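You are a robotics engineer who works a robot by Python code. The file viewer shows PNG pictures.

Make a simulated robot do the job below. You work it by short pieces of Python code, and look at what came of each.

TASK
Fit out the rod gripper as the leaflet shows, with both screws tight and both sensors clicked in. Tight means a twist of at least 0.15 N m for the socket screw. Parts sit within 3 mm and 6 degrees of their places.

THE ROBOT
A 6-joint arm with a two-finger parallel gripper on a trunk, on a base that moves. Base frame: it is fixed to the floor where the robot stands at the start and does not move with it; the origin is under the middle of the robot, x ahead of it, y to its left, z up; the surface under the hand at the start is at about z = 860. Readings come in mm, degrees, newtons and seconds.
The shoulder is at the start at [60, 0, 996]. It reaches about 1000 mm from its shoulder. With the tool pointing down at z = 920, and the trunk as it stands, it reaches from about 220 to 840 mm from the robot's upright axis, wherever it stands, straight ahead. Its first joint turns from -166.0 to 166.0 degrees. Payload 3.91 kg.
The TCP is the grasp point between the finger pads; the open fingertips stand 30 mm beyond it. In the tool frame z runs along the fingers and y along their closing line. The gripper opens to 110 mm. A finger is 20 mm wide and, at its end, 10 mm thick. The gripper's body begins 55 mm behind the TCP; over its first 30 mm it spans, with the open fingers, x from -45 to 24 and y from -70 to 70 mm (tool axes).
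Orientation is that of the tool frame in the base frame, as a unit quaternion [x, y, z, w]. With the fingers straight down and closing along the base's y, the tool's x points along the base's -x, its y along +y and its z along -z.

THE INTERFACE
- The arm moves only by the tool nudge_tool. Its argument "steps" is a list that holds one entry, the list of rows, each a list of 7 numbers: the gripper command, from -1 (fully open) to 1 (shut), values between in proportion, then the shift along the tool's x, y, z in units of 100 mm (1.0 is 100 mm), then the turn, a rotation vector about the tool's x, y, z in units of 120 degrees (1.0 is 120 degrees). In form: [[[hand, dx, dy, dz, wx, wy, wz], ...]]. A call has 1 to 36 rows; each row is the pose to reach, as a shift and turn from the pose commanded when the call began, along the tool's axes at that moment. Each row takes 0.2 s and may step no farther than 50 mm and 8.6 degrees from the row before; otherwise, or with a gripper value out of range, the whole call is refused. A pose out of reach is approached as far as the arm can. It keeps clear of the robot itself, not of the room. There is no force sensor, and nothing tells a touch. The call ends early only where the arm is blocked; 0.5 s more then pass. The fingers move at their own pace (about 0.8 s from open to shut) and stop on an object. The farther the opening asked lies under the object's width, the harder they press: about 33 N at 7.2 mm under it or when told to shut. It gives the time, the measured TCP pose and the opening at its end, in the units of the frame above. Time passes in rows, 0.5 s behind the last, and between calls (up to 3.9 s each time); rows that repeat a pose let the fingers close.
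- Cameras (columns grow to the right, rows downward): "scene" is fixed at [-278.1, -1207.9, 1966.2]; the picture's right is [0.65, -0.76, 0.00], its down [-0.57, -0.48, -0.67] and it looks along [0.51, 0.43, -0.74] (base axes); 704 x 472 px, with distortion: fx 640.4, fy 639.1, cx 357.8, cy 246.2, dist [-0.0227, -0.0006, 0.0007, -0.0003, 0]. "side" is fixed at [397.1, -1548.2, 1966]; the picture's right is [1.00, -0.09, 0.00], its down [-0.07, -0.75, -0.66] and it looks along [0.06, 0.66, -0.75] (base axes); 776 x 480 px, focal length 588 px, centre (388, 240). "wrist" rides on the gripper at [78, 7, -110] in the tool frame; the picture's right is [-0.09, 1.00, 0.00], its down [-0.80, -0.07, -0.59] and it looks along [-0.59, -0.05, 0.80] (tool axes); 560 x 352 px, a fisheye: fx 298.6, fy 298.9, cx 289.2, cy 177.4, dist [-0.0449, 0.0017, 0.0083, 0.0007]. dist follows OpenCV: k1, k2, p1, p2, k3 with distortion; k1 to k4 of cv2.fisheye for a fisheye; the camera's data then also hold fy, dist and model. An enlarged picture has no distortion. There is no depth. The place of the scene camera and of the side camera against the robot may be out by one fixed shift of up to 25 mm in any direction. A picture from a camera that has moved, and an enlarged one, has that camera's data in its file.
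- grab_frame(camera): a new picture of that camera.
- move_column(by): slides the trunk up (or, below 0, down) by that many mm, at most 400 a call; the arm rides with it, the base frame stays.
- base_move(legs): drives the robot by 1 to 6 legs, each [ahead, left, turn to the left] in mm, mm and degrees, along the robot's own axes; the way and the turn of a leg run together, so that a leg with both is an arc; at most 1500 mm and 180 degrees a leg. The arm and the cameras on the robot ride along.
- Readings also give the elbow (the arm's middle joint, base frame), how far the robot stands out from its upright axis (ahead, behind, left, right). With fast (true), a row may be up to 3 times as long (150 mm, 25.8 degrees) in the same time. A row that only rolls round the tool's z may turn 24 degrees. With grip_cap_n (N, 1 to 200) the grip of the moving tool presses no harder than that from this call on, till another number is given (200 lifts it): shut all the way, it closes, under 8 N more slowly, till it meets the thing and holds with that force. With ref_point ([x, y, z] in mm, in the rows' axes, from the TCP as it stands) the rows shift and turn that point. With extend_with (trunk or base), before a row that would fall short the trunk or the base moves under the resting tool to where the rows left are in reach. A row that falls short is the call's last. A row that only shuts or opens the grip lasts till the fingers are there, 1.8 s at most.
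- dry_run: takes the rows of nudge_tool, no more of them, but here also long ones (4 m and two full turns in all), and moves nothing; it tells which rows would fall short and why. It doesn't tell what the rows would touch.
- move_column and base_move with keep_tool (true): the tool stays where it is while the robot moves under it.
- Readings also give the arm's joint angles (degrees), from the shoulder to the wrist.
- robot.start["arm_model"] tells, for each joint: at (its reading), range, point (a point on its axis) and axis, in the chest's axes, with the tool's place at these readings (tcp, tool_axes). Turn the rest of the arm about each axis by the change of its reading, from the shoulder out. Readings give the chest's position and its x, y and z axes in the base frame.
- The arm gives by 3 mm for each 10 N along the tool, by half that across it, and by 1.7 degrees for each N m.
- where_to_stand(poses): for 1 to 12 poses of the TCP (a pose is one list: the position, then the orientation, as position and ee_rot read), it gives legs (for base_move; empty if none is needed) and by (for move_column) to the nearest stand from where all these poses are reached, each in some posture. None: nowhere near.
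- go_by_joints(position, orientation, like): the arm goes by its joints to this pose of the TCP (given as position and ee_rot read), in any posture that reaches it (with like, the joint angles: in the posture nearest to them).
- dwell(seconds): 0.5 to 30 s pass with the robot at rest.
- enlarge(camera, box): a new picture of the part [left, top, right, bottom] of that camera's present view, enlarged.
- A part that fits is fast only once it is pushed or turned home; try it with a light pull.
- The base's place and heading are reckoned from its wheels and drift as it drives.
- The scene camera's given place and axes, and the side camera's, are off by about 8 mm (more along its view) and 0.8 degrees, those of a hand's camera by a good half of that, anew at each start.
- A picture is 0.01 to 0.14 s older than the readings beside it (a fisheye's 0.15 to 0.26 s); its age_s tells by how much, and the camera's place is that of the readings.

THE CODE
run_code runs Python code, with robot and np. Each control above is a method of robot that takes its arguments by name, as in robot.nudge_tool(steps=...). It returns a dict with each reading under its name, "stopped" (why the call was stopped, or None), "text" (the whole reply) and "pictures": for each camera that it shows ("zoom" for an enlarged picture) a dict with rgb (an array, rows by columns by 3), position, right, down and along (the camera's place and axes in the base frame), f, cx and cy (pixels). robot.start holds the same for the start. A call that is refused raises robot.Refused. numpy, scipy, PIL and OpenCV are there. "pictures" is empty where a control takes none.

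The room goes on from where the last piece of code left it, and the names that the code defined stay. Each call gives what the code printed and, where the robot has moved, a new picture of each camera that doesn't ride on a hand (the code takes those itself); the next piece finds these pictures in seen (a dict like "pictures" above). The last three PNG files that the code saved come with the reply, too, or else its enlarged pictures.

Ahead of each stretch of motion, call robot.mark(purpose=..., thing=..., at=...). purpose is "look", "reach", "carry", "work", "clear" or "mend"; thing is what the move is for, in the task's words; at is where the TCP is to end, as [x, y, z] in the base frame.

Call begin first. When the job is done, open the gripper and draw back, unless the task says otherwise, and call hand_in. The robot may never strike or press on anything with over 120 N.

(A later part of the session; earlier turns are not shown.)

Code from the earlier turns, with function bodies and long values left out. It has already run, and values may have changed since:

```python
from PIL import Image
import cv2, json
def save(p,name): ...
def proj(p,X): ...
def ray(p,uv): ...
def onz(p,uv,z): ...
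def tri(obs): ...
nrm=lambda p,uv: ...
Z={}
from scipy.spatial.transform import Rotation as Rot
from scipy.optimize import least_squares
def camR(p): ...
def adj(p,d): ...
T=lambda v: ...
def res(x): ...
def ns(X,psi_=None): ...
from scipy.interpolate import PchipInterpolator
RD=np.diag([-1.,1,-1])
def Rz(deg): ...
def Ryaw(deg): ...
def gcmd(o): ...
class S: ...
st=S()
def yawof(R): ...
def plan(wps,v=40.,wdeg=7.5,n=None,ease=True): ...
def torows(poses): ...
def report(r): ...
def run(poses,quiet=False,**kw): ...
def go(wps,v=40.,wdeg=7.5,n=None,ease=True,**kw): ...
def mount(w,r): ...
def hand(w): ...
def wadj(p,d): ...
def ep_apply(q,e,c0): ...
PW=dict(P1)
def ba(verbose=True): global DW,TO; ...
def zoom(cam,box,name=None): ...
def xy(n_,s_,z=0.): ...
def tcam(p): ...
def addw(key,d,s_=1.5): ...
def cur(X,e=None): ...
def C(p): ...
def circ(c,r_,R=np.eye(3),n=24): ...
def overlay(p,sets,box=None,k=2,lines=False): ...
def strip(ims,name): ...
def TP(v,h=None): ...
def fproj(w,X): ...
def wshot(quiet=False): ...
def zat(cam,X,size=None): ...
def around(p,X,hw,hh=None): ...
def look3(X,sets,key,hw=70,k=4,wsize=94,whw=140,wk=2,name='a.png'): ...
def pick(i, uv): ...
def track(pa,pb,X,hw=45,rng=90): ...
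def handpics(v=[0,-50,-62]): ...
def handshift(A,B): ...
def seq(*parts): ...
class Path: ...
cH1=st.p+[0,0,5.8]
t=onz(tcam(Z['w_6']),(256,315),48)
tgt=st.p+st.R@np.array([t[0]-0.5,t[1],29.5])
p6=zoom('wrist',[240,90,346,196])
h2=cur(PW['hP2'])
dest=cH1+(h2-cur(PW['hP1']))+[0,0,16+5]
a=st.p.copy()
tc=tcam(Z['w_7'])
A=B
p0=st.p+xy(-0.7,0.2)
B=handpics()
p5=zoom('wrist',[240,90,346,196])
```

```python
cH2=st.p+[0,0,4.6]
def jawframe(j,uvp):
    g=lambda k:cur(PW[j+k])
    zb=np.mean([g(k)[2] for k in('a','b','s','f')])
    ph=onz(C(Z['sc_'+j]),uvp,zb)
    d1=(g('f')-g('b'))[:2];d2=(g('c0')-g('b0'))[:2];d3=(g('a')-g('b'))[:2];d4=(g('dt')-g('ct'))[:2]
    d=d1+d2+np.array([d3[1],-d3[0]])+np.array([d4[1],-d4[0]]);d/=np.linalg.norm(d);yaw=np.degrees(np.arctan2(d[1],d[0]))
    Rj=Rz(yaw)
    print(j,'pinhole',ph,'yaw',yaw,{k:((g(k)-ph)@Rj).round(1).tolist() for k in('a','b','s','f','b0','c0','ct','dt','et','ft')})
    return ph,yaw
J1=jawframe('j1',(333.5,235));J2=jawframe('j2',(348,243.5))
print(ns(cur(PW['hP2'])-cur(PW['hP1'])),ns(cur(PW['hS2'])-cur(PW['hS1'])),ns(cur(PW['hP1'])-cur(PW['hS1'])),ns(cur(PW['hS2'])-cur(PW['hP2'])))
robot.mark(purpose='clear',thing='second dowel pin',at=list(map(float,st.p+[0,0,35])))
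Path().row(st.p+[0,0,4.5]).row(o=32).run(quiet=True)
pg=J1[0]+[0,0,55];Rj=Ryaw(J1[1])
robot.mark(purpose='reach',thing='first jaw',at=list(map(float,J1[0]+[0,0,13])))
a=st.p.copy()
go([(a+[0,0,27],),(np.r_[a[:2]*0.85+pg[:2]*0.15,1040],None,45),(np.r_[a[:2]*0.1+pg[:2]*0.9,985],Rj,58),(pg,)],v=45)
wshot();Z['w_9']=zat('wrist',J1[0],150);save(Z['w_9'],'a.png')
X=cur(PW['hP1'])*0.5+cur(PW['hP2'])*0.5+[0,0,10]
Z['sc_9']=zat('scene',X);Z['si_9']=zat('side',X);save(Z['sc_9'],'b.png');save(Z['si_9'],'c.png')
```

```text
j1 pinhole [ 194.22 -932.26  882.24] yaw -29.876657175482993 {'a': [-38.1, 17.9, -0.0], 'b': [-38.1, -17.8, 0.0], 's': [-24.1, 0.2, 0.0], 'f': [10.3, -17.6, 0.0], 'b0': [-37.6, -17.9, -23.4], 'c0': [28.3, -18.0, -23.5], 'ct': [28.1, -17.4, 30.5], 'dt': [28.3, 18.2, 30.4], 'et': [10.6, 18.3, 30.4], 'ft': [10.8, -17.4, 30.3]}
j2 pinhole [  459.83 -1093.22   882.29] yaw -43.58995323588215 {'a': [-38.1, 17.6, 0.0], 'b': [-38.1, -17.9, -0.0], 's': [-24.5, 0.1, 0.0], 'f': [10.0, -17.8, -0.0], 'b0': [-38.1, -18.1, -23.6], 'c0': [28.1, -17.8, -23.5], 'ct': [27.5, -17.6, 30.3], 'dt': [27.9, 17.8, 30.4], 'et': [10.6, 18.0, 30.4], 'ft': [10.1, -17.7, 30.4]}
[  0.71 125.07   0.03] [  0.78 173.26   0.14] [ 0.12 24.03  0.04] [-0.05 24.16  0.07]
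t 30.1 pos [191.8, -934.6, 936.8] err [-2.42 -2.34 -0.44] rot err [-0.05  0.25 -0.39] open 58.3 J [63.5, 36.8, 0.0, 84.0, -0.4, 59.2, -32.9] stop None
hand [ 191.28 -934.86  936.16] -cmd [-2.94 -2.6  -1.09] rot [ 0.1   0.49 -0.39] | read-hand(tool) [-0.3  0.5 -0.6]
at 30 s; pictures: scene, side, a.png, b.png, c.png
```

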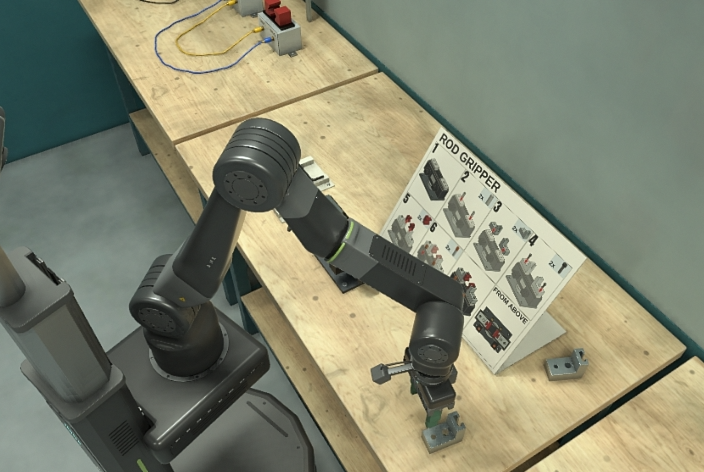

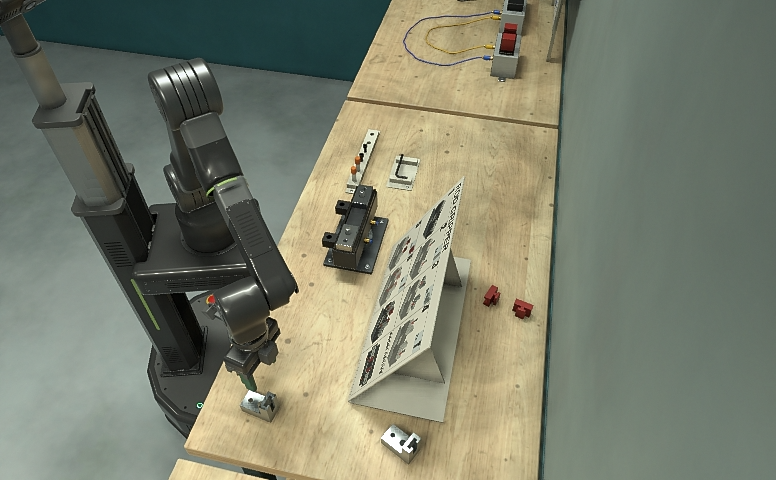

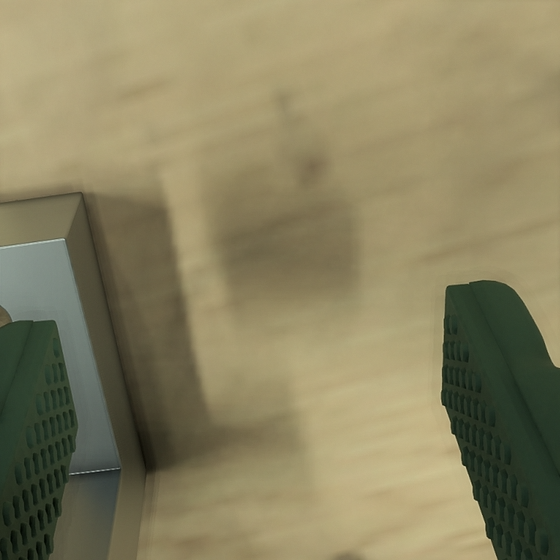

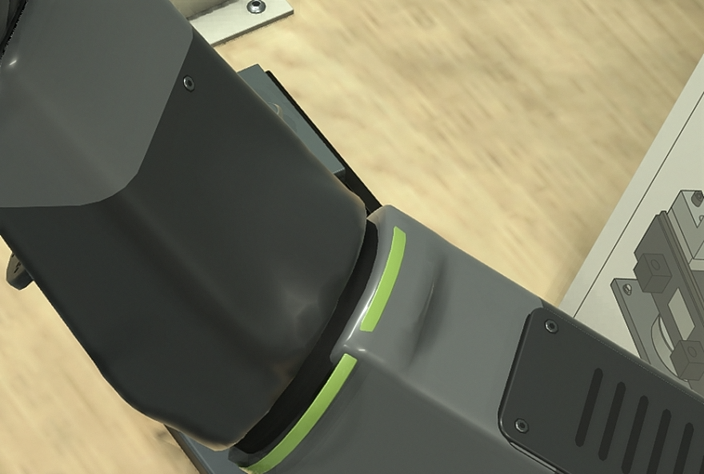

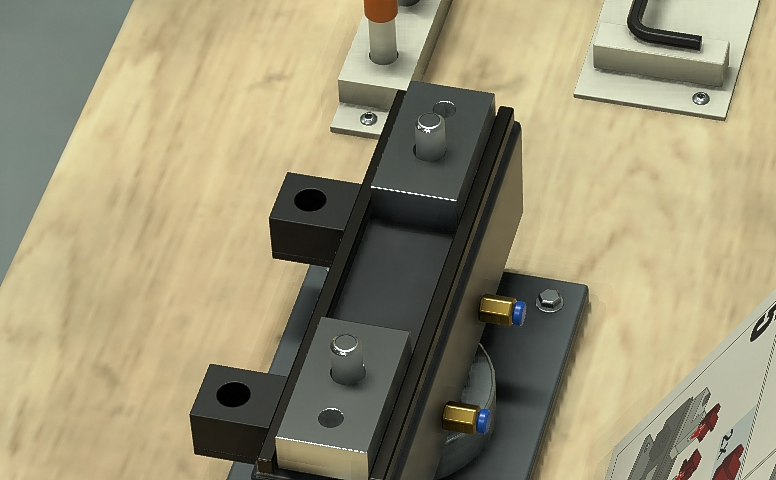

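```python
save(st.w,'a.png')
Z['sc_10']=zat('scene',J1[0]+xy(0,30));Z['si_10']=zat('side',J1[0]+xy(0,30));save(Z['sc_10'],'b.png');save(Z['si_10'],'c.png')
sv=(st.p.copy(),st.R.copy(),st.o)
st.p,st.R,st.o=st.log[-2][0].copy(),st.log[-2][1].copy(),32
a=st.p.copy()
for p_,R_,o_ in plan([(a+[0,0,27],),(np.r_[a[:2]*0.85+pg[:2]*0.15,1040],None,45),(np.r_[a[:2]*0.1+pg[:2]*0.9,985],Rj,58),(pg,)],v=45):print(ns(p_),round(yawof(R_),1),round(float(o_),1))
st.p,st.R,st.o=sv
print(st.r['text'])
```

```text
[ 555.64  473.45 1014.18] -18.0 32.0
[ 551.77  490.21 1033.12] -18.0 37.0
[ 541.38  535.19 1039.93] -18.4 45.8
[ 532.05  575.55 1037.94] -20.2 49.2
[ 522.3   617.76 1033.37] -21.9 52.0
[ 512.48  660.29 1026.4 ] -23.7 54.3
[ 502.93  701.6  1017.19] -25.4 56.1
[ 494.02  740.18 1005.92] -27.2 57.3
[486.1  774.48 992.76] -28.9 57.9
[479.52 802.93 974.12] -29.9 58.0
[475.74 819.29 948.72] -29.9 58.0
[474.24 825.79 937.24] -29.9 58.0
t: 30.1
position: [191.8, -934.6, 936.8]
ee_rot: [0.261, 0.965, -0.001, -0.002]
opening: 58.3
joint angles: [63.5, 36.8, 0.0, 84.0, -0.4, 59.2, -32.9]
elbow: [124.1, -651.0, 1369.8]
joints allow a turn about the tool's z of: [200.0, -140.0]
trunk travel left (down, up): [-411.0, 129.0]
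robot x, y, heading: [-33.6, -459.2, 0.2]
stands out: [337.0, 280.0, 280.0, 540.0]
chest position: [-32.1, -456.8, 995.5]
chest axes: [[1.0, 0.0009, -0.0002], [-0.0009, 1.0, 0.0016], [0.0002, -0.0016, 1.0]]
at 30 s; pictures: a.png, b.png, c.png
```

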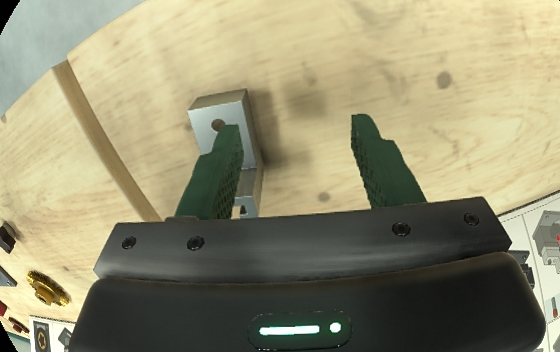

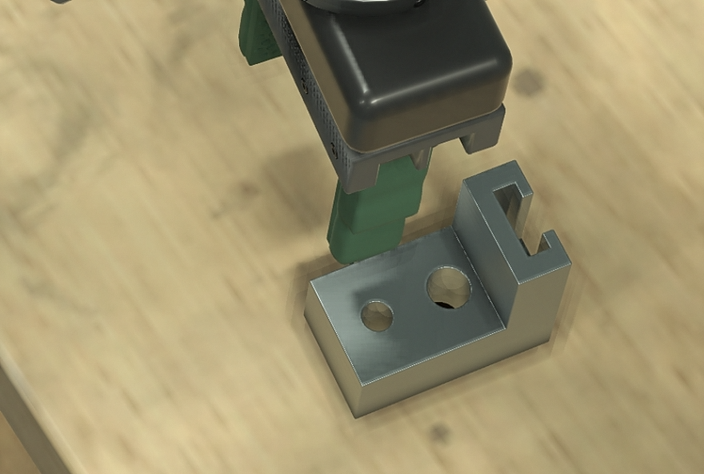

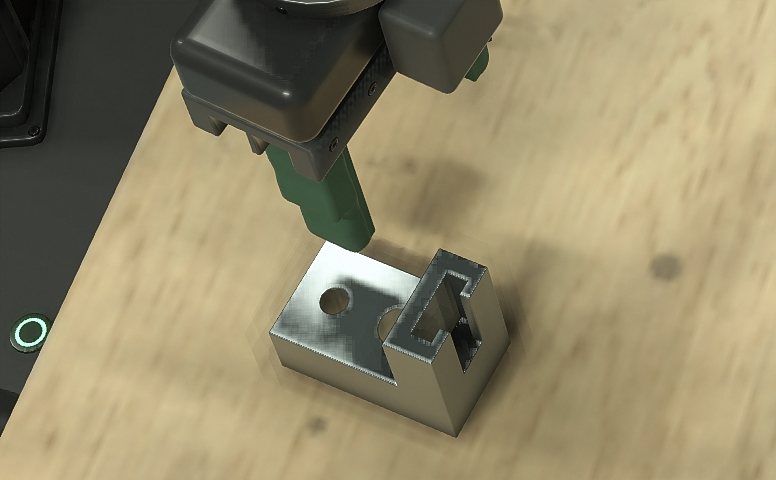

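```python
JM=dict(a=(-38.1,17.8,0),b=(-38.1,-17.8,0),s=(-24.1,0,0),p=(0,0,0),f=(10.4,-17.8,0),g=(10.4,17.8,0),a0=(-38.1,17.8,-23.5),b0=(-38.1,-17.8,-23.5),c0=(28.1,-17.8,-23.5),d0=(28.1,17.8,-23.5),ct=(28.1,-17.8,30.4),dt=(28.1,17.8,30.4),et=(10.4,17.8,30.4),ft=(10.4,-17.8,30.4))
def fitobj(model,obs,x0,R0=np.eye(3),free=(0,1,2,5)):
    # obs: list of (camera dict,{name:uv}); x=[x,y,z,rx,ry,rz] (deg)
    x0=np.array(x0,float);free=list(free)
    def full(v):x=x0.copy();x[free]=v;return x
    def f(v):
        x=full(v);R=Rz(x[5])@Rot.from_rotvec([x[3],x[4],0],degrees=True).as_matrix()@R0
        return np.concatenate([(proj(q,x[:3]+np.array([model[k] for k in d])@R.T)-np.array(list(d.values()))).ravel() for q,d in obs])
    s=least_squares(f,x0[free],loss='soft_l1');print('fit',full(s.x).round(2),'rms',np.sqrt(np.mean(f(s.x)**2)).round(2),'max',np.abs(f(s.x)).max().round(1));return full(s.x)
xj=fitobj(JM,[(C(Z['sc_10']),dict(a=(310,281),b=(360,385),b0=(356,418),c0=(550,341),ct=(570,262),dt=(515,160),et=(463,179),ft=(520,282),f=(505,328),s=(377,316),p=(448,287))),
(C(Z['si_10']),dict(b=(270,332),b0=(282,366),c0=(457,437),ct=(430,361),dt=(486,267),et=(441,248),ft=(383,343),f=(397,385),s=(334,300)))],[180,-970,882,0,0,-30])
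print('moved by',ns(xj[:3]-J1[0]),'in tool',st.R.T@(xj[:3]-st.p))
Z['w_10']=zoom('wrist',[165,75,315,225],'a.png')
xt=fitobj(JM,[(tcam(Z['w_9']),dict(a=(65,239),a0=(81,192),g=(120,469)))],[0,-45,55,0,0,0],R0=RD,free=(0,1,2))
```

```text
fit [ 189.92 -991.4   882.31    0.      0.    -27.22] rms 1.07 max 2.5
moved by [14.29 57.54  0.06] in tool [-25.73 -53.41  54.94]
fit [-25.18 -48.95  55.72   0.     0.     0.  ] rms 3.95 max 9.6
at 30 s; pictures: a.png
```

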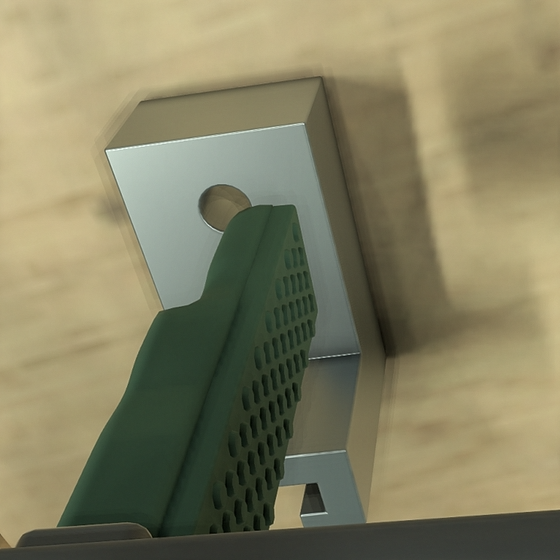

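```python
xt=fitobj(JM,[(tcam(Z['w_10']),dict(a=(304,124),b=(106,151),a0=(321,76),b0=(142,101),s=(226,208),g=(360,354),et=(345,450)))],[-25,-49,55,0,0,0],R0=RD@Rz(0),free=(0,1,2,5))
# tool-frame yaw about tool z -> world yaw is its negative
Rj=st.R@Rz(xt[5]);print('yaw',yawof(Rj))
c=st.p+st.R@np.array([xt[0],xt[1],0]);ztop=st.p[2]-xt[2]
tgt=np.r_[c[:2],ztop+13]
robot.mark(purpose='reach',thing='first jaw',at=list(map(float,tgt)))
mid=st.p+st.R@np.array([xt[0]*0.45,xt[1]*0.8,2])
Path().to([(mid,),(np.r_[c[:2],ztop+38],Rj),(tgt,None,52)],v=22).run()
wshot();Z['w_11']=zoom('wrist',[200,40,380,220],'a.png')
```

```text
fit [-26.05 -47.36  55.87   0.     0.    -2.58] rms 0.67 max 1.3
yaw -27.300363859370655
t 32.0 pos [190.1, -988.0, 894.9] err [-3.11 -1.69  0.53] rot err [ 0.19  0.31 -0.47] open 52.2 J [66.1, 45.7, 0.0, 76.0, -0.1, 58.5, -38.3] stop None
hand [ 192.49 -988.88  892.55] -cmd [-0.72 -2.57 -1.82] rot [ 0.22  0.16 -0.32] | read-hand(tool) [ 2.5 -0.3 -2.3]
at 32 s; pictures: scene, side, a.png
```

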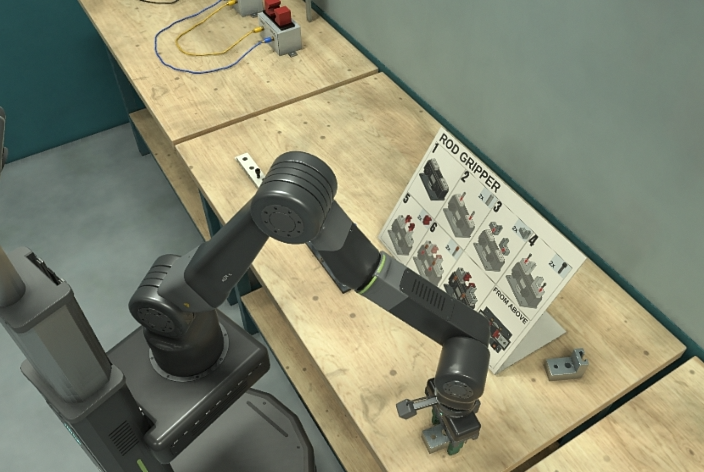

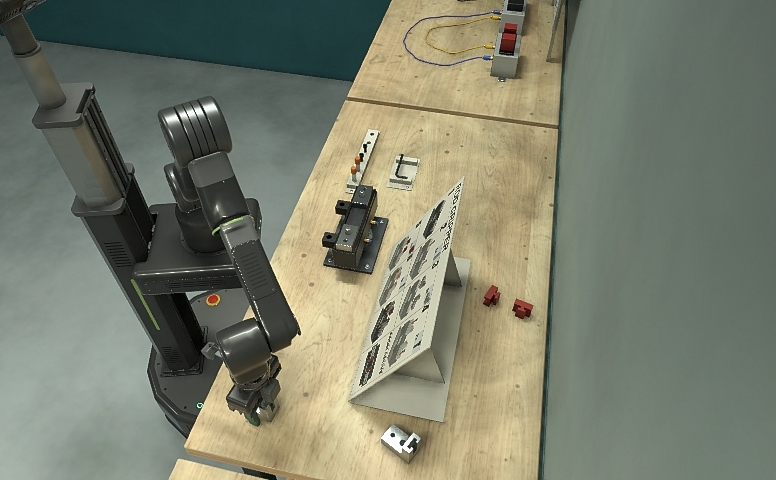

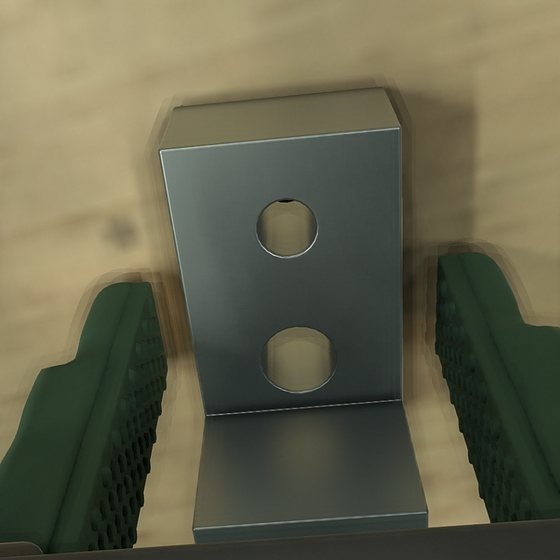

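```python
Path().row(o=0).run()
assert 31<st.r['opening']<37
dest=np.r_[cH2[:2],1025.];Rr=Ryaw(72.4)
robot.mark(purpose='carry',thing='first jaw',at=list(map(float,np.r_[cH2[:2],997.3])))
a=st.p.copy();y0=yawof(st.R)
go([(a+[0,0,25],),(np.r_[a[:2]*0.8+dest[:2]*0.2,990],Ryaw(y0*0.75+72.4*0.25)),(np.r_[a[:2]*0.35+dest[:2]*0.65,1043],Ryaw(y0*0.3+72.4*0.7)),(np.r_[a[:2]*0.03+dest[:2]*0.97,1040],Rr),(dest,)],v=42,wdeg=8)
wshot();Z['w_12']=zoom('wrist',[200,20,380,200],'a.png')
X=h2+[0,0,30]
Z['sc_12']=zat('scene',X);Z['si_12']=zat('side',X);save(Z['sc_12'],'b.png');save(Z['si_12'],'c.png')
```

```text
t 33.2 pos [189.7, -987.8, 894.4] err [-3.51 -1.49  0.03] rot err [-0.06  0.25 -0.36] open 36.0 J [66.1, 45.6, 0.0, 76.3, -0.3, 58.1, -38.2] stop None
t 36.8 pos [381.2, -622.2, 1024.4] err [ 0.15  0.45 -0.6 ] rot err [-0.04  0.25 -0.22] open 36.0 J [15.7, 17.0, 0.0, 97.0, -0.2, 66.1, -87.7] stop None
hand [ 381.28 -622.49 1022.81] -cmd [ 0.23  0.16 -2.19] rot [-0.15  0.18 -0.12] | read-hand(tool) [-0.2  0.2 -1.6]
at 37 s; pictures: scene, side, a.png, b.png, c.png
```

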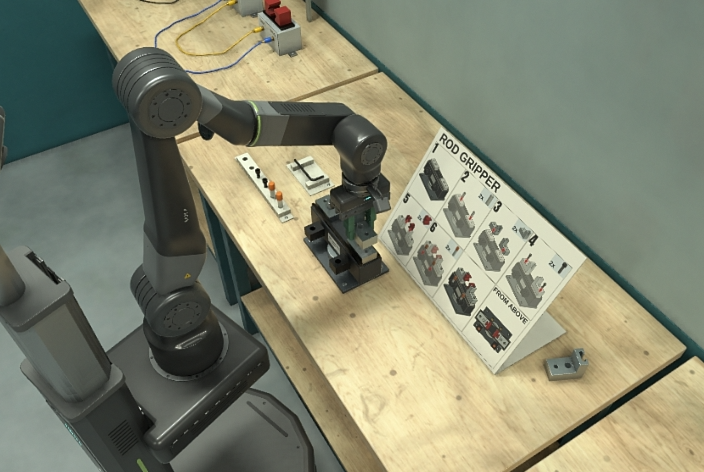

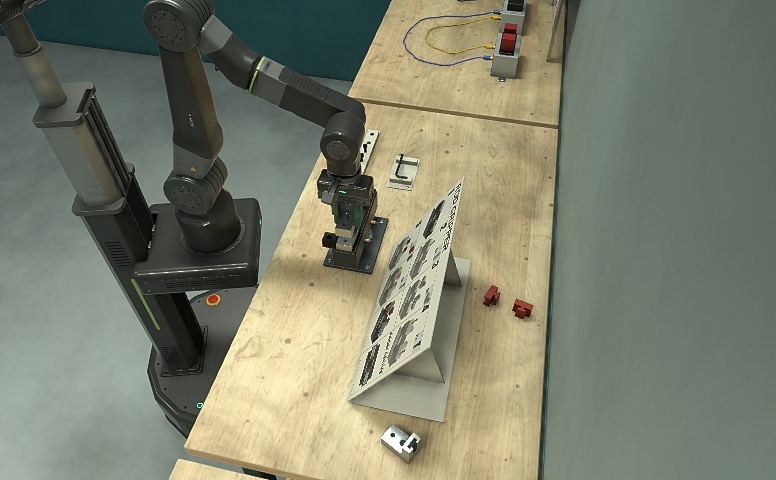

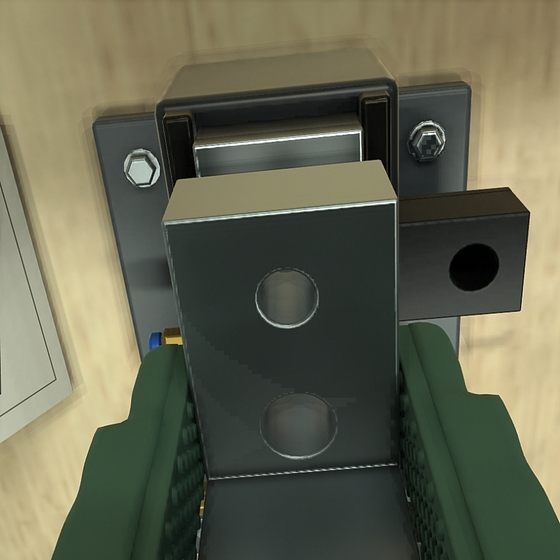

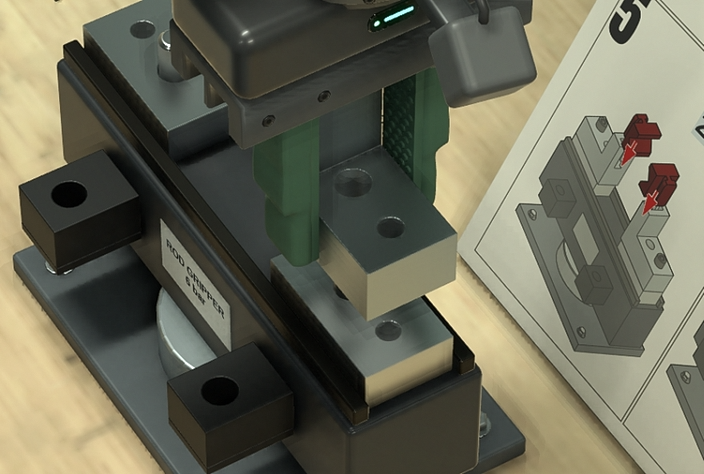

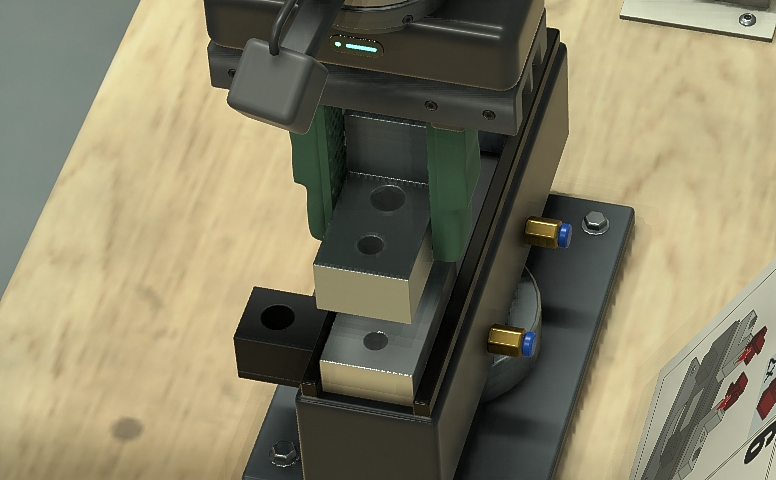

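```python
jt=fitobj(JM,[(tcam(Z['w_12']),dict(a=(398,201),b=(163,221),a0=(380,160),b0=(177,180),s=(287,298),p=(299,425),f=(208,479),g=(398,464)))],[0,0,13,0,0,0],R0=RD,free=(0,1,2,3,4,5))
def relmodel(keys,o,yaw): return {k:(cur(PW[k])-cur(PW[o]))@Rz(yaw) for k in keys}
CM2=relmodel(['c2c','c2d','hN2','hS2','hP2','c2a','c2b'],'hP2',72.2);print(CM2)
ct=fitobj(CM2,[(tcam(Z['w_12']),dict(c2c=(195,146),c2d=(360,129),hN2=(474,267)))],[0,0,64,0,0,0],R0=RD,free=(0,1,2,5))
jw=fitobj(JM,[(C(Z['sc_12']),dict(a=(367,273),a0=(367,321),b=(456,233),b0=(456,281),s=(390.5,227),p=(352,182),f=(383,146))),(C(Z['si_12']),dict(a=(313,263),a0=(316,308),b=(409,278),b0=(411,323),s=(371,244),p=(388,197.5)))],np.r_[h2+[0,0,52],0,0,72])
cw=fitobj(CM2,[(C(Z['sc_12']),dict(c2d=(364,375),c2c=(453,338),hS2=(388,330),hN2=(219,391),c2a=(273,257))),(C(Z['si_12']),dict(c2d=(320,361),c2c=(413,375),hS2=(376,340.5),hN2=(278,317)))],np.r_[h2,0,0,72])
print('fixed: pin - jaw in tool',st.R.T@(cw[:3]-jw[:3]),'wrist',ct[:3]-jt[:3])
```

```text
fit [ 0.99  0.03 12.03  0.52  0.15  0.02] rms 0.58 max 1.2
{'c2c': array([-38.1 , -17.55,  -0.06]), 'c2d': array([-38.09,  17.86,  -0.2 ]), 'hN2': array([  6.87,  50.65, -33.15]), 'hS2': array([-24.16,   0.18,   0.07]), 'hP2': array([0., 0., 0.]), 'c2a': array([25.98, 18.07, -0.33]), 'c2b': array([ 26.03, -17.51,   0.04])}
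fit [-1.25 -0.7  69.99  0.    0.    0.04] rms 0.55 max 0.8
fit [ 382.05 -623.57 1013.23    0.      0.     72.07] rms 1.24 max 2.5
fit [ 381.22 -624.6   960.96    0.      0.     72.  ] rms 1.22 max 2.4
fixed: pin - jaw in tool [ 1.24  0.48 52.27] wrist [-2.25 -0.73 57.96]
at 37 s; pictures: none, as the robot has not moved
```

```python
def joint(model,wobj,fobj,wworld,fworld=None,x0o=(0,0,13),R0=RD,scale=True,tilt=0.15,otilt=1.0):
    # wobj:[(pic,{k:uv})] held part in wrist; fobj: held part in fixed cams; wworld: world points (names in PW or arrays) in wrist
    Rm=Rot.from_quat(st.r['ee_rot']).as_matrix()
    def un(x):
        Rh=Rot.from_rotvec(x[3:6],degrees=True).as_matrix()@Rm;ph=st.p+x[:3]
        Ro=Rot.from_rotvec(x[9:12],degrees=True).as_matrix()@R0
        return ph,Rh,x[6:9],Ro
    W=lambda k:cur(PW[k])
    def f(x):
        ph,Rh,po,Ro=un(x);r_=[];sc_=1+x[12]/100
        for p,d in wobj:r_.append(((proj(tcam(p),po+sc_*np.array([model[k] for k in d])@Ro.T)-np.array(list(d.values())))/1.2).ravel())
        for p,d in fobj:r_.append(((proj(C(p),ph+(po+sc_*np.array([model[k] for k in d])@Ro.T)@Rh.T)-np.array(list(d.values())))/0.8).ravel())
        for p,d in wworld:r_.append(((proj(tcam(p),(np.array([W(k) for k in d])-ph)@Rh)-np.array(list(d.values())))/1.5).ravel())
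        r_+=[x[:3]/3,x[3:6]/tilt,x[9:11]/otilt,x[11:12]/5,x[12:]/(2 if scale else 0.01)]
        return np.concatenate(r_)
    s=least_squares(f,np.r_[np.zeros(6),x0o,0,0,0,0],loss='soft_l1');ph,Rh,po,Ro=un(s.x)
    print('hand-cmd',s.x[:6].round(2),'obj',s.x[6:].round(2),'res',np.abs(f(s.x)).max().round(1),np.sqrt(np.mean(f(s.x)**2)).round(2))
    return ph,Rh,ph+Rh@po,Rh@Ro
ph,Rh,pj,Rjw=joint(JM,[(Z['w_12'],dict(a=(398,201),b=(163,221),a0=(380,160),b0=(177,180),s=(287,298),p=(299,425),f=(208,479),g=(398,464)))],
 [(Z['sc_12'],dict(a=(367,273),a0=(367,321),b=(456,233),b0=(456,281),s=(390.5,227),p=(352,182),f=(383,146))),(Z['si_12'],dict(a=(313,263),a0=(316,308),b=(409,278),b0=(411,323),s=(371,244),p=(388,197.5)))],
 [(Z['w_12'],dict(c2c=(195,146),c2d=(360,129),hN2=(474,267)))])
bot=pj+Rjw@[0,0,-23.5];print('pin - jaw hole bottom (n,s,z)',ns(h2-bot),'yaw',np.degrees(np.arctan2(Rjw[1,0],Rjw[0,0])),Rjw[:,2])
```

```text
hand-cmd [ 1.08 -0.93  2.45 -0.59  0.94  0.03] obj [-0.47 -0.05 14.45  0.34  0.38 -0.05  1.65] res 6.2 1.57
pin - jaw hole bottom (n,s,z) [ -0.35   1.26 -28.26] yaw 72.26958554590547 [0.02 0.02 1.  ]
at 37 s; pictures: none, as the robot has not moved
```

```python
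wshot();Z['w_12b']=zoom('wrist',[200,20,380,200])
print(Z['w_12']['age_s'],Z['w_12b']['age_s'],Z['w_12']['position'],Z['w_12b']['position'])
strip([np.asarray(Z['w_12']['rgb']).astype(np.uint8),np.asarray(Z['w_12b']['rgb']).astype(np.uint8)],'a.png')
```

```text
hand [ 381.28 -622.49 1022.81] -cmd [ 0.23  0.16 -2.19] rot [-0.15  0.18 -0.12] | read-hand(tool) [-0.2  0.2 -1.6]
0.222 0.222 [ 350.8 -695.7 1135. ] [ 350.8 -695.7 1135. ]
at 37 s; pictures: a.png
```

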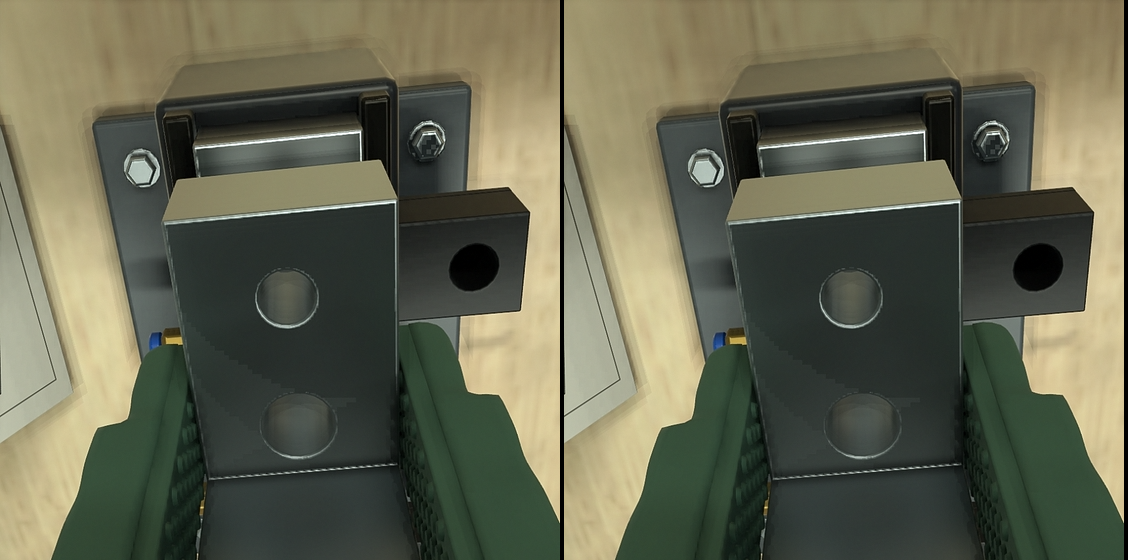

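```python
def rest(t=0.5):
    st.r=robot.dwell(seconds=t);report(st.r)
rest()
wshot();Z['w_12b']=zoom('wrist',[200,20,380,200])
strip([np.asarray(Z['w_12']['rgb']).astype(np.uint8),np.asarray(Z['w_12b']['rgb']).astype(np.uint8)],'a.png')
X=h2+[0,0,30]
Z['sc_12b']=zat('scene',X);Z['si_12b']=zat('side',X)
for c in('sc','si'):
    u0=proj(C(Z[c+'_12']),pj+Rjw@[-24,0,0]);print(c,Z[c+'_12']['age_s'],track(Z[c+'_12'],Z[c+'_12b'],pj+Rjw@[-24,0,0],30)[0]-u0)
```

```text
t 37.3 pos [380.9, -622.5, 1024.7] err [-0.15  0.15 -0.3 ] rot err [-0.23  0.12 -0.38] open 36.0 J [15.8, 17.0, 0.0, 97.0, -0.2, 66.1, -87.7] stop None
hand [ 380.91 -622.77 1023.06] -cmd [-0.14 -0.12 -1.94] rot [-0.12  0.15 -0.18] | read-hand(tool) [-0.3  0.1 -1.6]
sc 0.096 [0.27 0.04]
si 0.095 [-0.76  0.05]
at 37 s; pictures: scene, side, a.png
```

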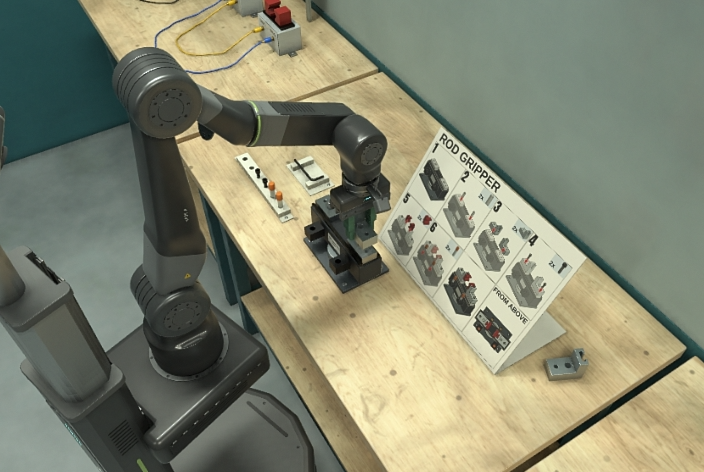

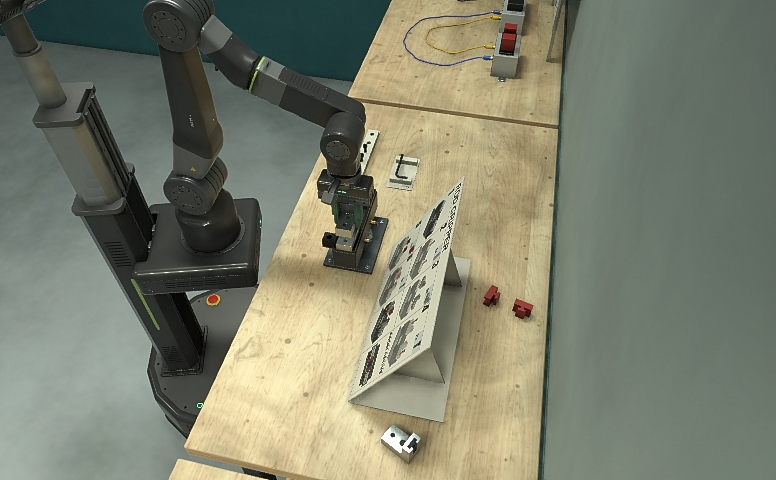

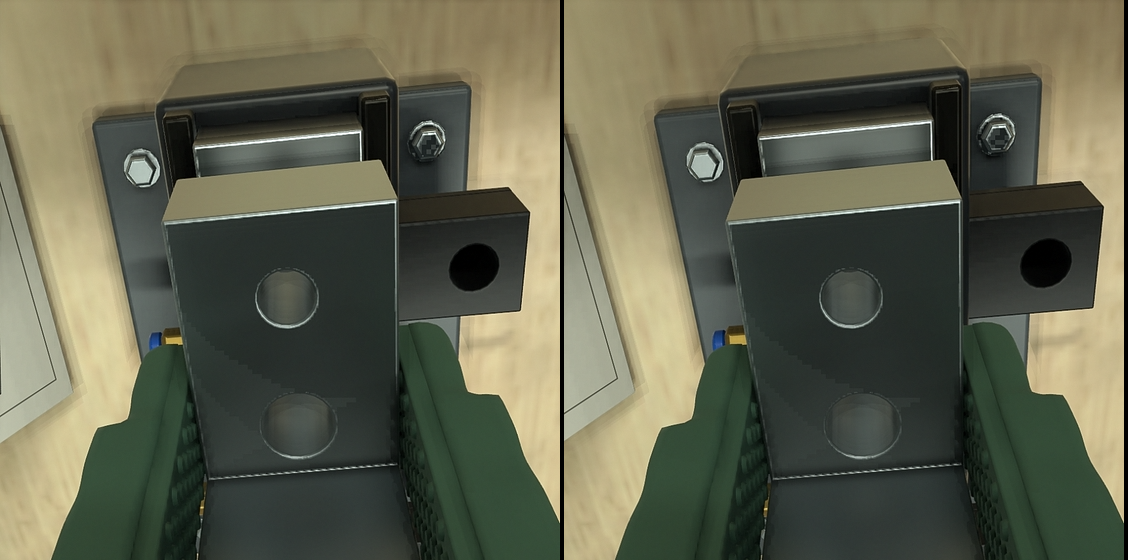

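```python
def plan(wps,v=40.,wdeg=7.5,n=None,ease=True,settle=True):
    from scipy.spatial.transform import Slerp
    P=[st.p];Rs=[st.R];O=[st.o]
    for w_ in wps:
        P.append(np.array(w_[0],float));Rs.append(w_[1] if len(w_)>1 and w_[1] is not None else Rs[-1]);O.append(w_[2] if len(w_)>2 and w_[2] is not None else O[-1])
    cost=[0]
    for i in range(1,len(P)):
        cost.append(cost[-1]+max(np.linalg.norm(P[i]-P[i-1])/v,np.degrees(Rot.from_matrix(Rs[i]@Rs[i-1].T).magnitude())/wdeg,0.2))
    cost=np.array(cost);fp=PchipInterpolator(cost,np.array(P));fo=PchipInterpolator(cost,np.array(O))
    sl=Slerp(cost,Rot.from_matrix(np.array(Rs)))
    N=n or int(np.ceil(cost[-1]))+((2+settle) if ease and cost[-1]>1.5 else 0)
    while True:
        wgt=np.ones(N)
        if ease and N>=5:
            wgt[0]=0.45;wgt[1]=0.85
            if settle: wgt[-3:]=[0.6,0.2,0.015]
            else: wgt[-2:]=[0.7,0.3]
        u=np.clip(np.cumsum(wgt)/wgt.sum()*cost[-1],0,cost[-1])
        pp_=fp(u);RR=sl(u).as_matrix();oo=fo(u)
        dp=np.linalg.norm(np.diff(np.vstack([st.p,pp_]),axis=0),axis=1)
        al=np.concatenate([st.R[None],RR]);dr=np.degrees(Rot.from_matrix(al[1:]@al[:-1].transpose(0,2,1)).magnitude())
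        if dp.max()<49 and dr.max()<max(8.45,wdeg*1.04):break
        N+=1
    return [(pp_[i],RR[i],float(oo[i])) for i in range(N)]
def go(wps,v=40.,wdeg=7.5,n=None,ease=True,settle=True,**kw): return Path().to(wps,v=v,wdeg=wdeg,n=n,ease=ease,settle=settle).run(**kw)
ph,Rh,pj,Rjw=joint(JM,[(Z['w_12b'],dict(a=(398,201),b=(163,221),a0=(380,160),b0=(177,180),s=(287,298),p=(299,425),f=(208,479),g=(398,464)))],
 [(Z['sc_12'],dict(a=(367,273),a0=(367,321),b=(456,233),b0=(456,281),s=(390.5,227),p=(352,182),f=(383,146))),(Z['si_12'],dict(a=(313,263),a0=(316,308),b=(409,278),b0=(411,323),s=(371,244),p=(388,197.5)))],
 [(Z['w_12b'],dict(c2c=(196,139),c2d=(368,121),hN2=(482,263)))])
bot=pj+Rjw@[0,0,-23.5];print('pin - jaw hole bottom (n,s,z)',ns(h2-bot),'yaw',np.degrees(np.arctan2(Rjw[1,0],Rjw[0,0])),Rjw[:,2])
ct=fitobj(CM2,[(tcam(Z['w_12b']),dict(c2c=(196,139),c2d=(368,121),hN2=(482,263)))],[0,0,64,0,0,0],R0=RD,free=(0,1,2,5));print(ct[:3]-jt[:3])
```

```text
hand-cmd [ 1.06 -0.56  1.58 -0.18  0.12 -0.  ] obj [ 0.02 -0.01 13.6   0.08  0.54 -0.1   1.1 ] res 3.0 1.0
pin - jaw hole bottom (n,s,z) [ -0.63   1.38 -28.25] yaw 72.11721776122428 [0.01 0.02 1.  ]
fit [ 1.16  0.5  65.37  0.    0.   -0.12] rms 0.34 max 0.4
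[ 0.16  0.46 53.34]
at 37 s; pictures: none, as the robot has not moved
```

```python
def track(pa,pb,X,Xb=None,hw=45,rng=45):
    qa=C(pa);u=proj(qa,X);ua=np.round(u).astype(int)
    A=cv2.cvtColor(np.asarray(pa['rgb']).astype(np.uint8),cv2.COLOR_RGB2GRAY).astype(np.float32);B=cv2.cvtColor(np.asarray(pb['rgb']).astype(np.uint8),cv2.COLOR_RGB2GRAY).astype(np.float32)
    ox,oy=max(0,ua[0]-hw),max(0,ua[1]-hw);t=A[oy:ua[1]+hw,ox:ua[0]+hw]
    m=cv2.matchTemplate(B,t,cv2.TM_CCOEFF_NORMED)
    if Xb is not None:
        e=proj(C(pb),Xb)-u+[ox,oy];yy,xx=np.mgrid[:m.shape[0],:m.shape[1]];mm=np.where(np.hypot(xx-e[0],yy-e[1])<rng,m,-1).astype(np.float32)
    else: mm=m
    _,mx,_,l=cv2.minMaxLoc(mm);x_,y_=l;sx=sy=0
    if 0<x_<m.shape[1]-1:sx=0.5*(m[y_,x_-1]-m[y_,x_+1])/(m[y_,x_-1]-2*m[y_,x_]+m[y_,x_+1])
    if 0<y_<m.shape[0]-1:sy=0.5*(m[y_-1,x_]-m[y_+1,x_])/(m[y_-1,x_]-2*m[y_,x_]+m[y_+1,x_])
    return u+[x_+sx-ox,y_+sy-oy],mx
def handshift(A,B):
    X=A[0];o=[];qq=[]
    for i in(1,2):
        u,mx=track(A[i],B[i],X,B[0],hw=38);o.append((C(B[i]),u));qq.append(round(mx,2))
    Y,e=tri(o);zs=[]
    for q,u in o:
        Y0=np.r_[B[0][:2],X[2]];u0=proj(q,Y0);d=proj(q,Y0+[0,0,-10])-u0;zs.append(-10*((u-u0)@d)/(d@d))
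    print('cmd',ns(B[0]-X).round(2),'seen',ns(Y-X).round(2),'z only',np.round(zs,2),'q',qq)
    return np.mean(zs)
A=handpics([24,40,-62])
robot.mark(purpose='work',thing='first jaw onto its pin',at=list(map(float,st.p+[0,0,-28])))
p0=st.p+xy(-0.5,0.7)
run([(p0+[0,0,-dz],st.R,0) for dz in (3,8,11.5,14.5,19,24,28,30.5,31)])
B=handpics([24,40,-62]);d=handshift(A,B)
wshot();Z['w_13']=zoom('wrist',[200,20,380,200],'a.png')
X=h2+[0,0,20]
Z['sc_13']=zat('scene',X);Z['si_13']=zat('side',X);save(Z['sc_13'],'b.png');save(Z['si_13'],'c.png')
```

```text
t 39.3 pos [379.1, -623.7, 996.5] err [-1.26 -0.54  2.5 ] rot err [-0.3   0.21 -0.38] open 36.0 J [15.8, 19.1, 0.0, 99.6, -0.4, 61.3, -87.7] stop None
cmd [ -0.5   0.7 -31. ] seen [ -1.46   0.84 -29.26] z only [-28.99 -29.12] q [0.86, 0.91]
hand [ 378.65 -622.61  994.72] -cmd [-1.71  0.55  0.72] rot [-0.3   0.18 -0.18] | read-hand(tool) [ 0.9 -0.8 -1.8]
at 39 s; pictures: scene, side, a.png, b.png, c.png
```

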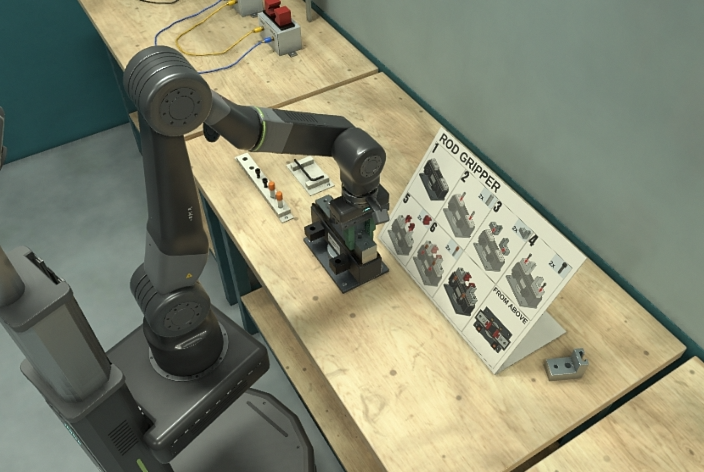

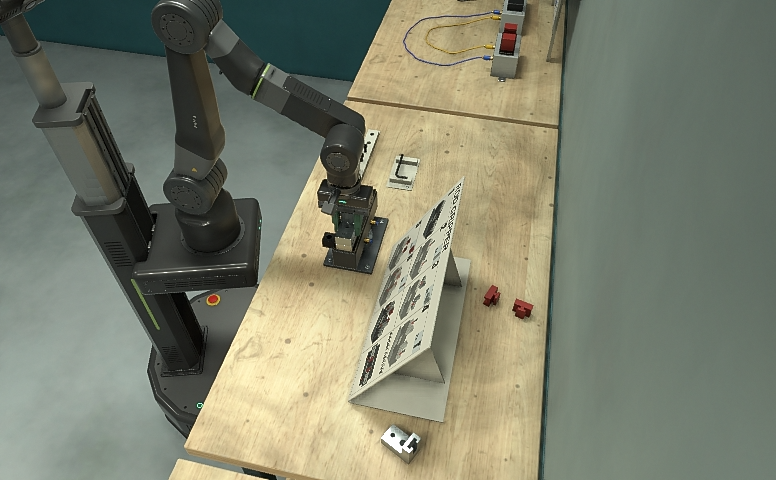

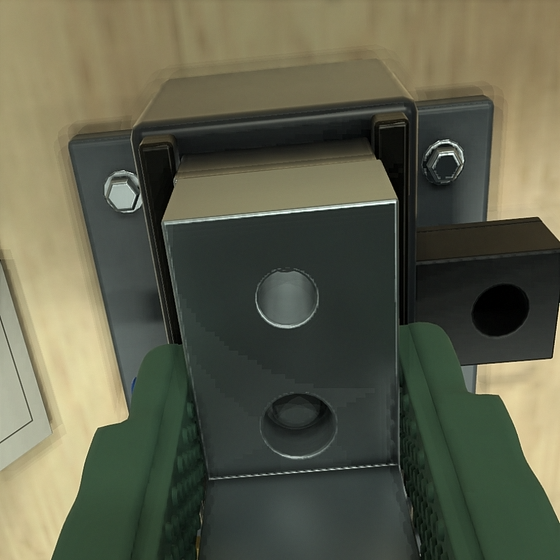

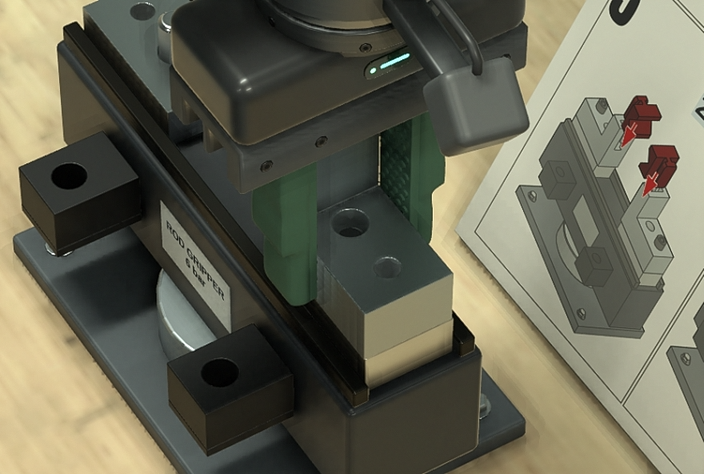

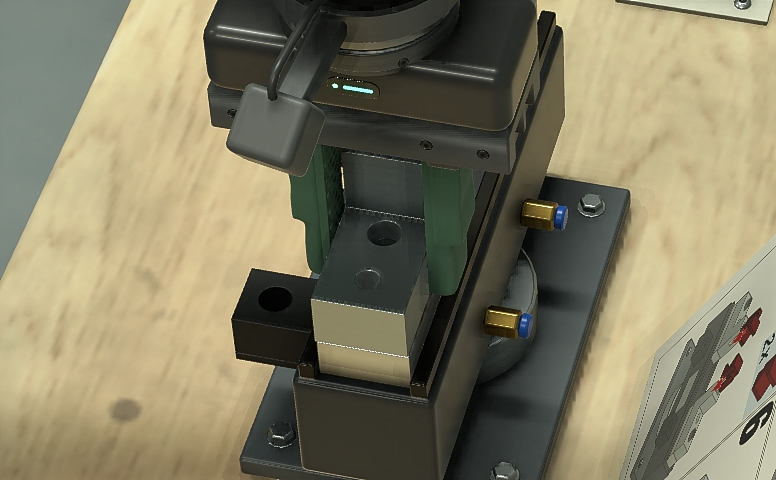

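```python
A=B
run([(st.p+xy(0.5,0,1.9),st.R,0)])
B=handpics([24,40,-62]);d=handshift(A,B)
wshot();look3(h2+xy(0,30,5),[h2],'14',hw=80,k=4,wsize=94,whw=280,wk=1);
```

```text
t 39.7 pos [379.1, -623.7, 996.5] err [-1.74 -0.38  0.6 ] rot err [-0.3   0.21 -0.38] open 36.0 J [15.8, 19.1, 0.0, 99.6, -0.4, 61.3, -87.7] stop None
cmd [0.5 0.  1.9] seen [ 0.04  0.01 -0.08] z only [-0.34  0.19] q [0.96, 1.0]
hand [ 378.74 -622.52  994.81] -cmd [-2.1   0.8  -1.09] rot [-0.3   0.2  -0.19] | read-hand(tool) [ 1.  -0.7 -1.7]
14 boxes [[0, 23, 560, 560], [272, 149, 432, 309], [308, 161, 468, 321]]
at 40 s; pictures: scene, side, a.png
```

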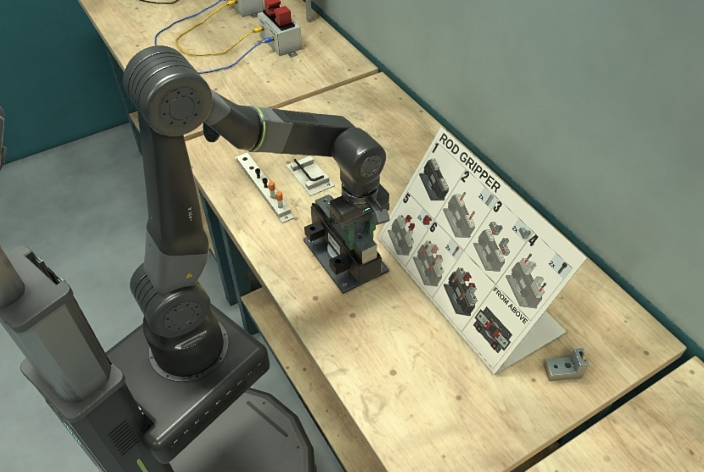

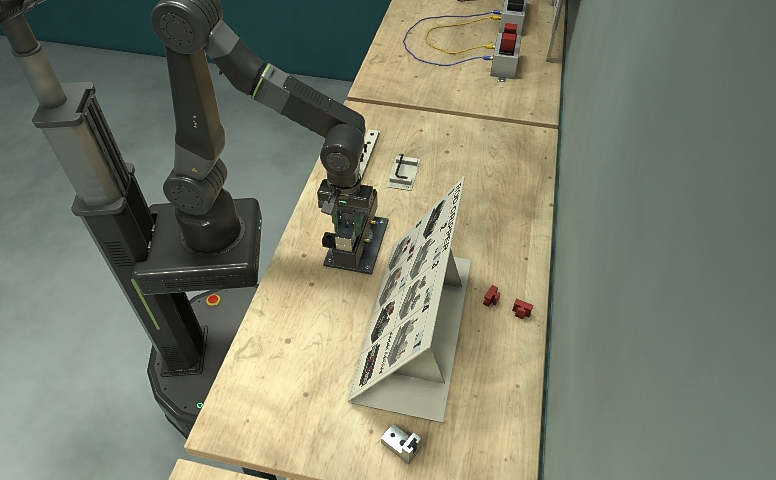

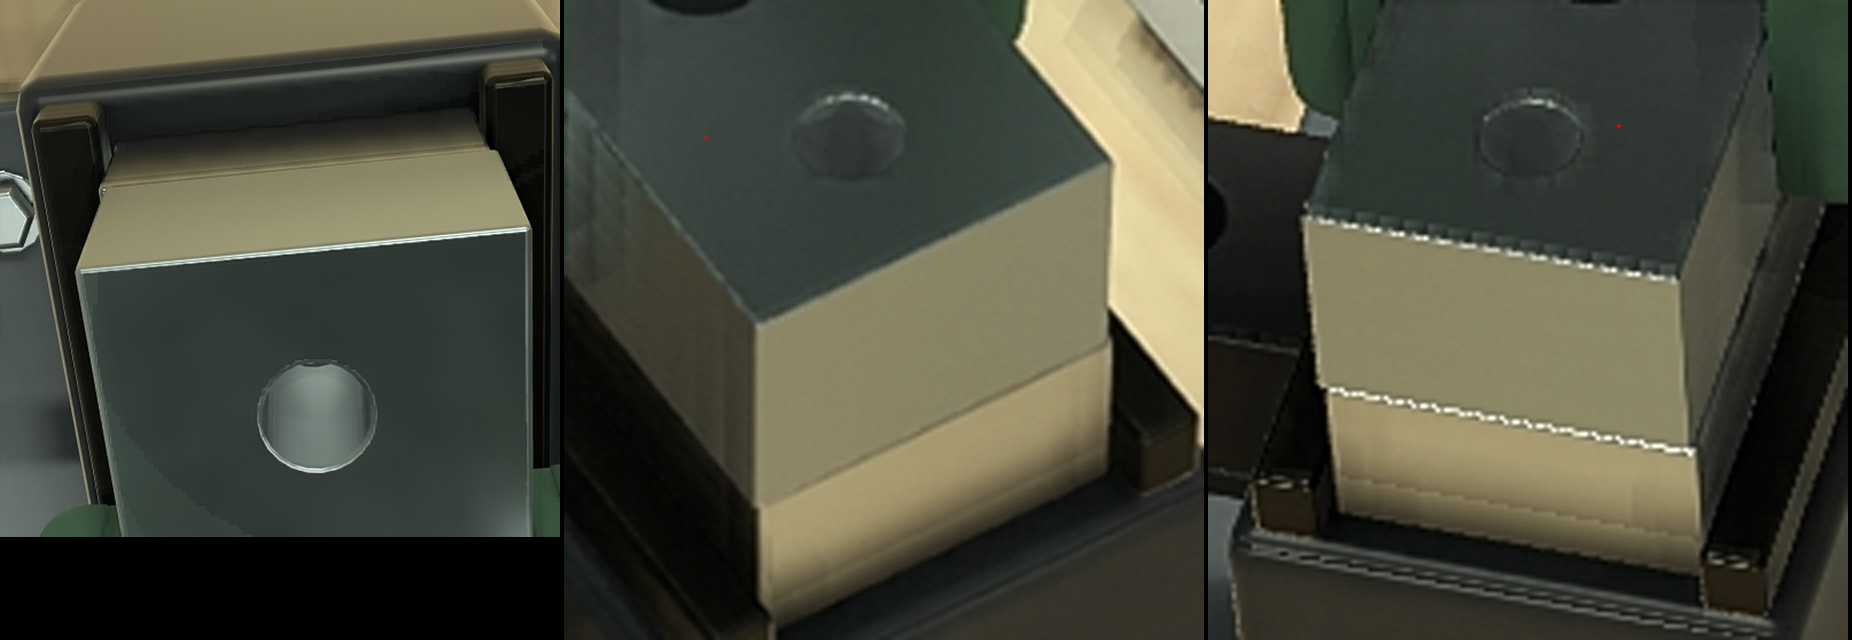

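```python
AM=robot.start['arm_model'];AT=np.array(AM['at']);AP=np.array(AM['point']);AA=np.array(AM['axis'])
def fk(q,chestp,chestR):
    R=np.eye(3);t=np.zeros(3);fr=[]
    for i in range(7):
        if np.linalg.norm(AA[i])>0:
            Ri=Rot.from_rotvec(AA[i]/np.linalg.norm(AA[i])*np.radians(q[i]-AT[i])).as_matrix()
            t=t+R@(AP[i]-Ri@AP[i]);R=R@Ri
        fr.append((chestR@R,chestR@t+chestp))
    return fr
def chest(r): return np.array(r['chest position']),np.array(r['chest axes']).T
fr=fk(st.r['joint angles'],*chest(st.r));print(fr[6][0]@AM['tcp']+fr[6][1],st.r['position'])
# forearm frame: origin wrist centre, x along the forearm toward the wrist, y = joint-5 axis
FA=np.stack([AA[4],AA[5],np.cross(AA[4],AA[5])],1)
def fa(fr,v): R,t=fr[4];return (AP[5]+np.asarray(v,float)@FA.T)@R.T+t
X=fa(fr,[-90,0,-20])
a=zat('scene',X,230);b=zat('side',X,230)
g=lambda y,z:fa(fr,[[x,y,z] for x in range(-300,61,20)])
sets=[g(0,0),g(40,-40),g(-40,40),g(-40,-40),g(40,40)]
Image.fromarray(overlay(a,sets,k=2)).save('a.png');Image.fromarray(overlay(b,sets,k=2)).save('b.png')
Z['sc_arm']=a;Z['si_arm']=b;frA=fr
```

```text
[ 379.65 -624.37  996.86] [379.1, -623.7, 996.5]
at 40 s; pictures: a.png, b.png
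```

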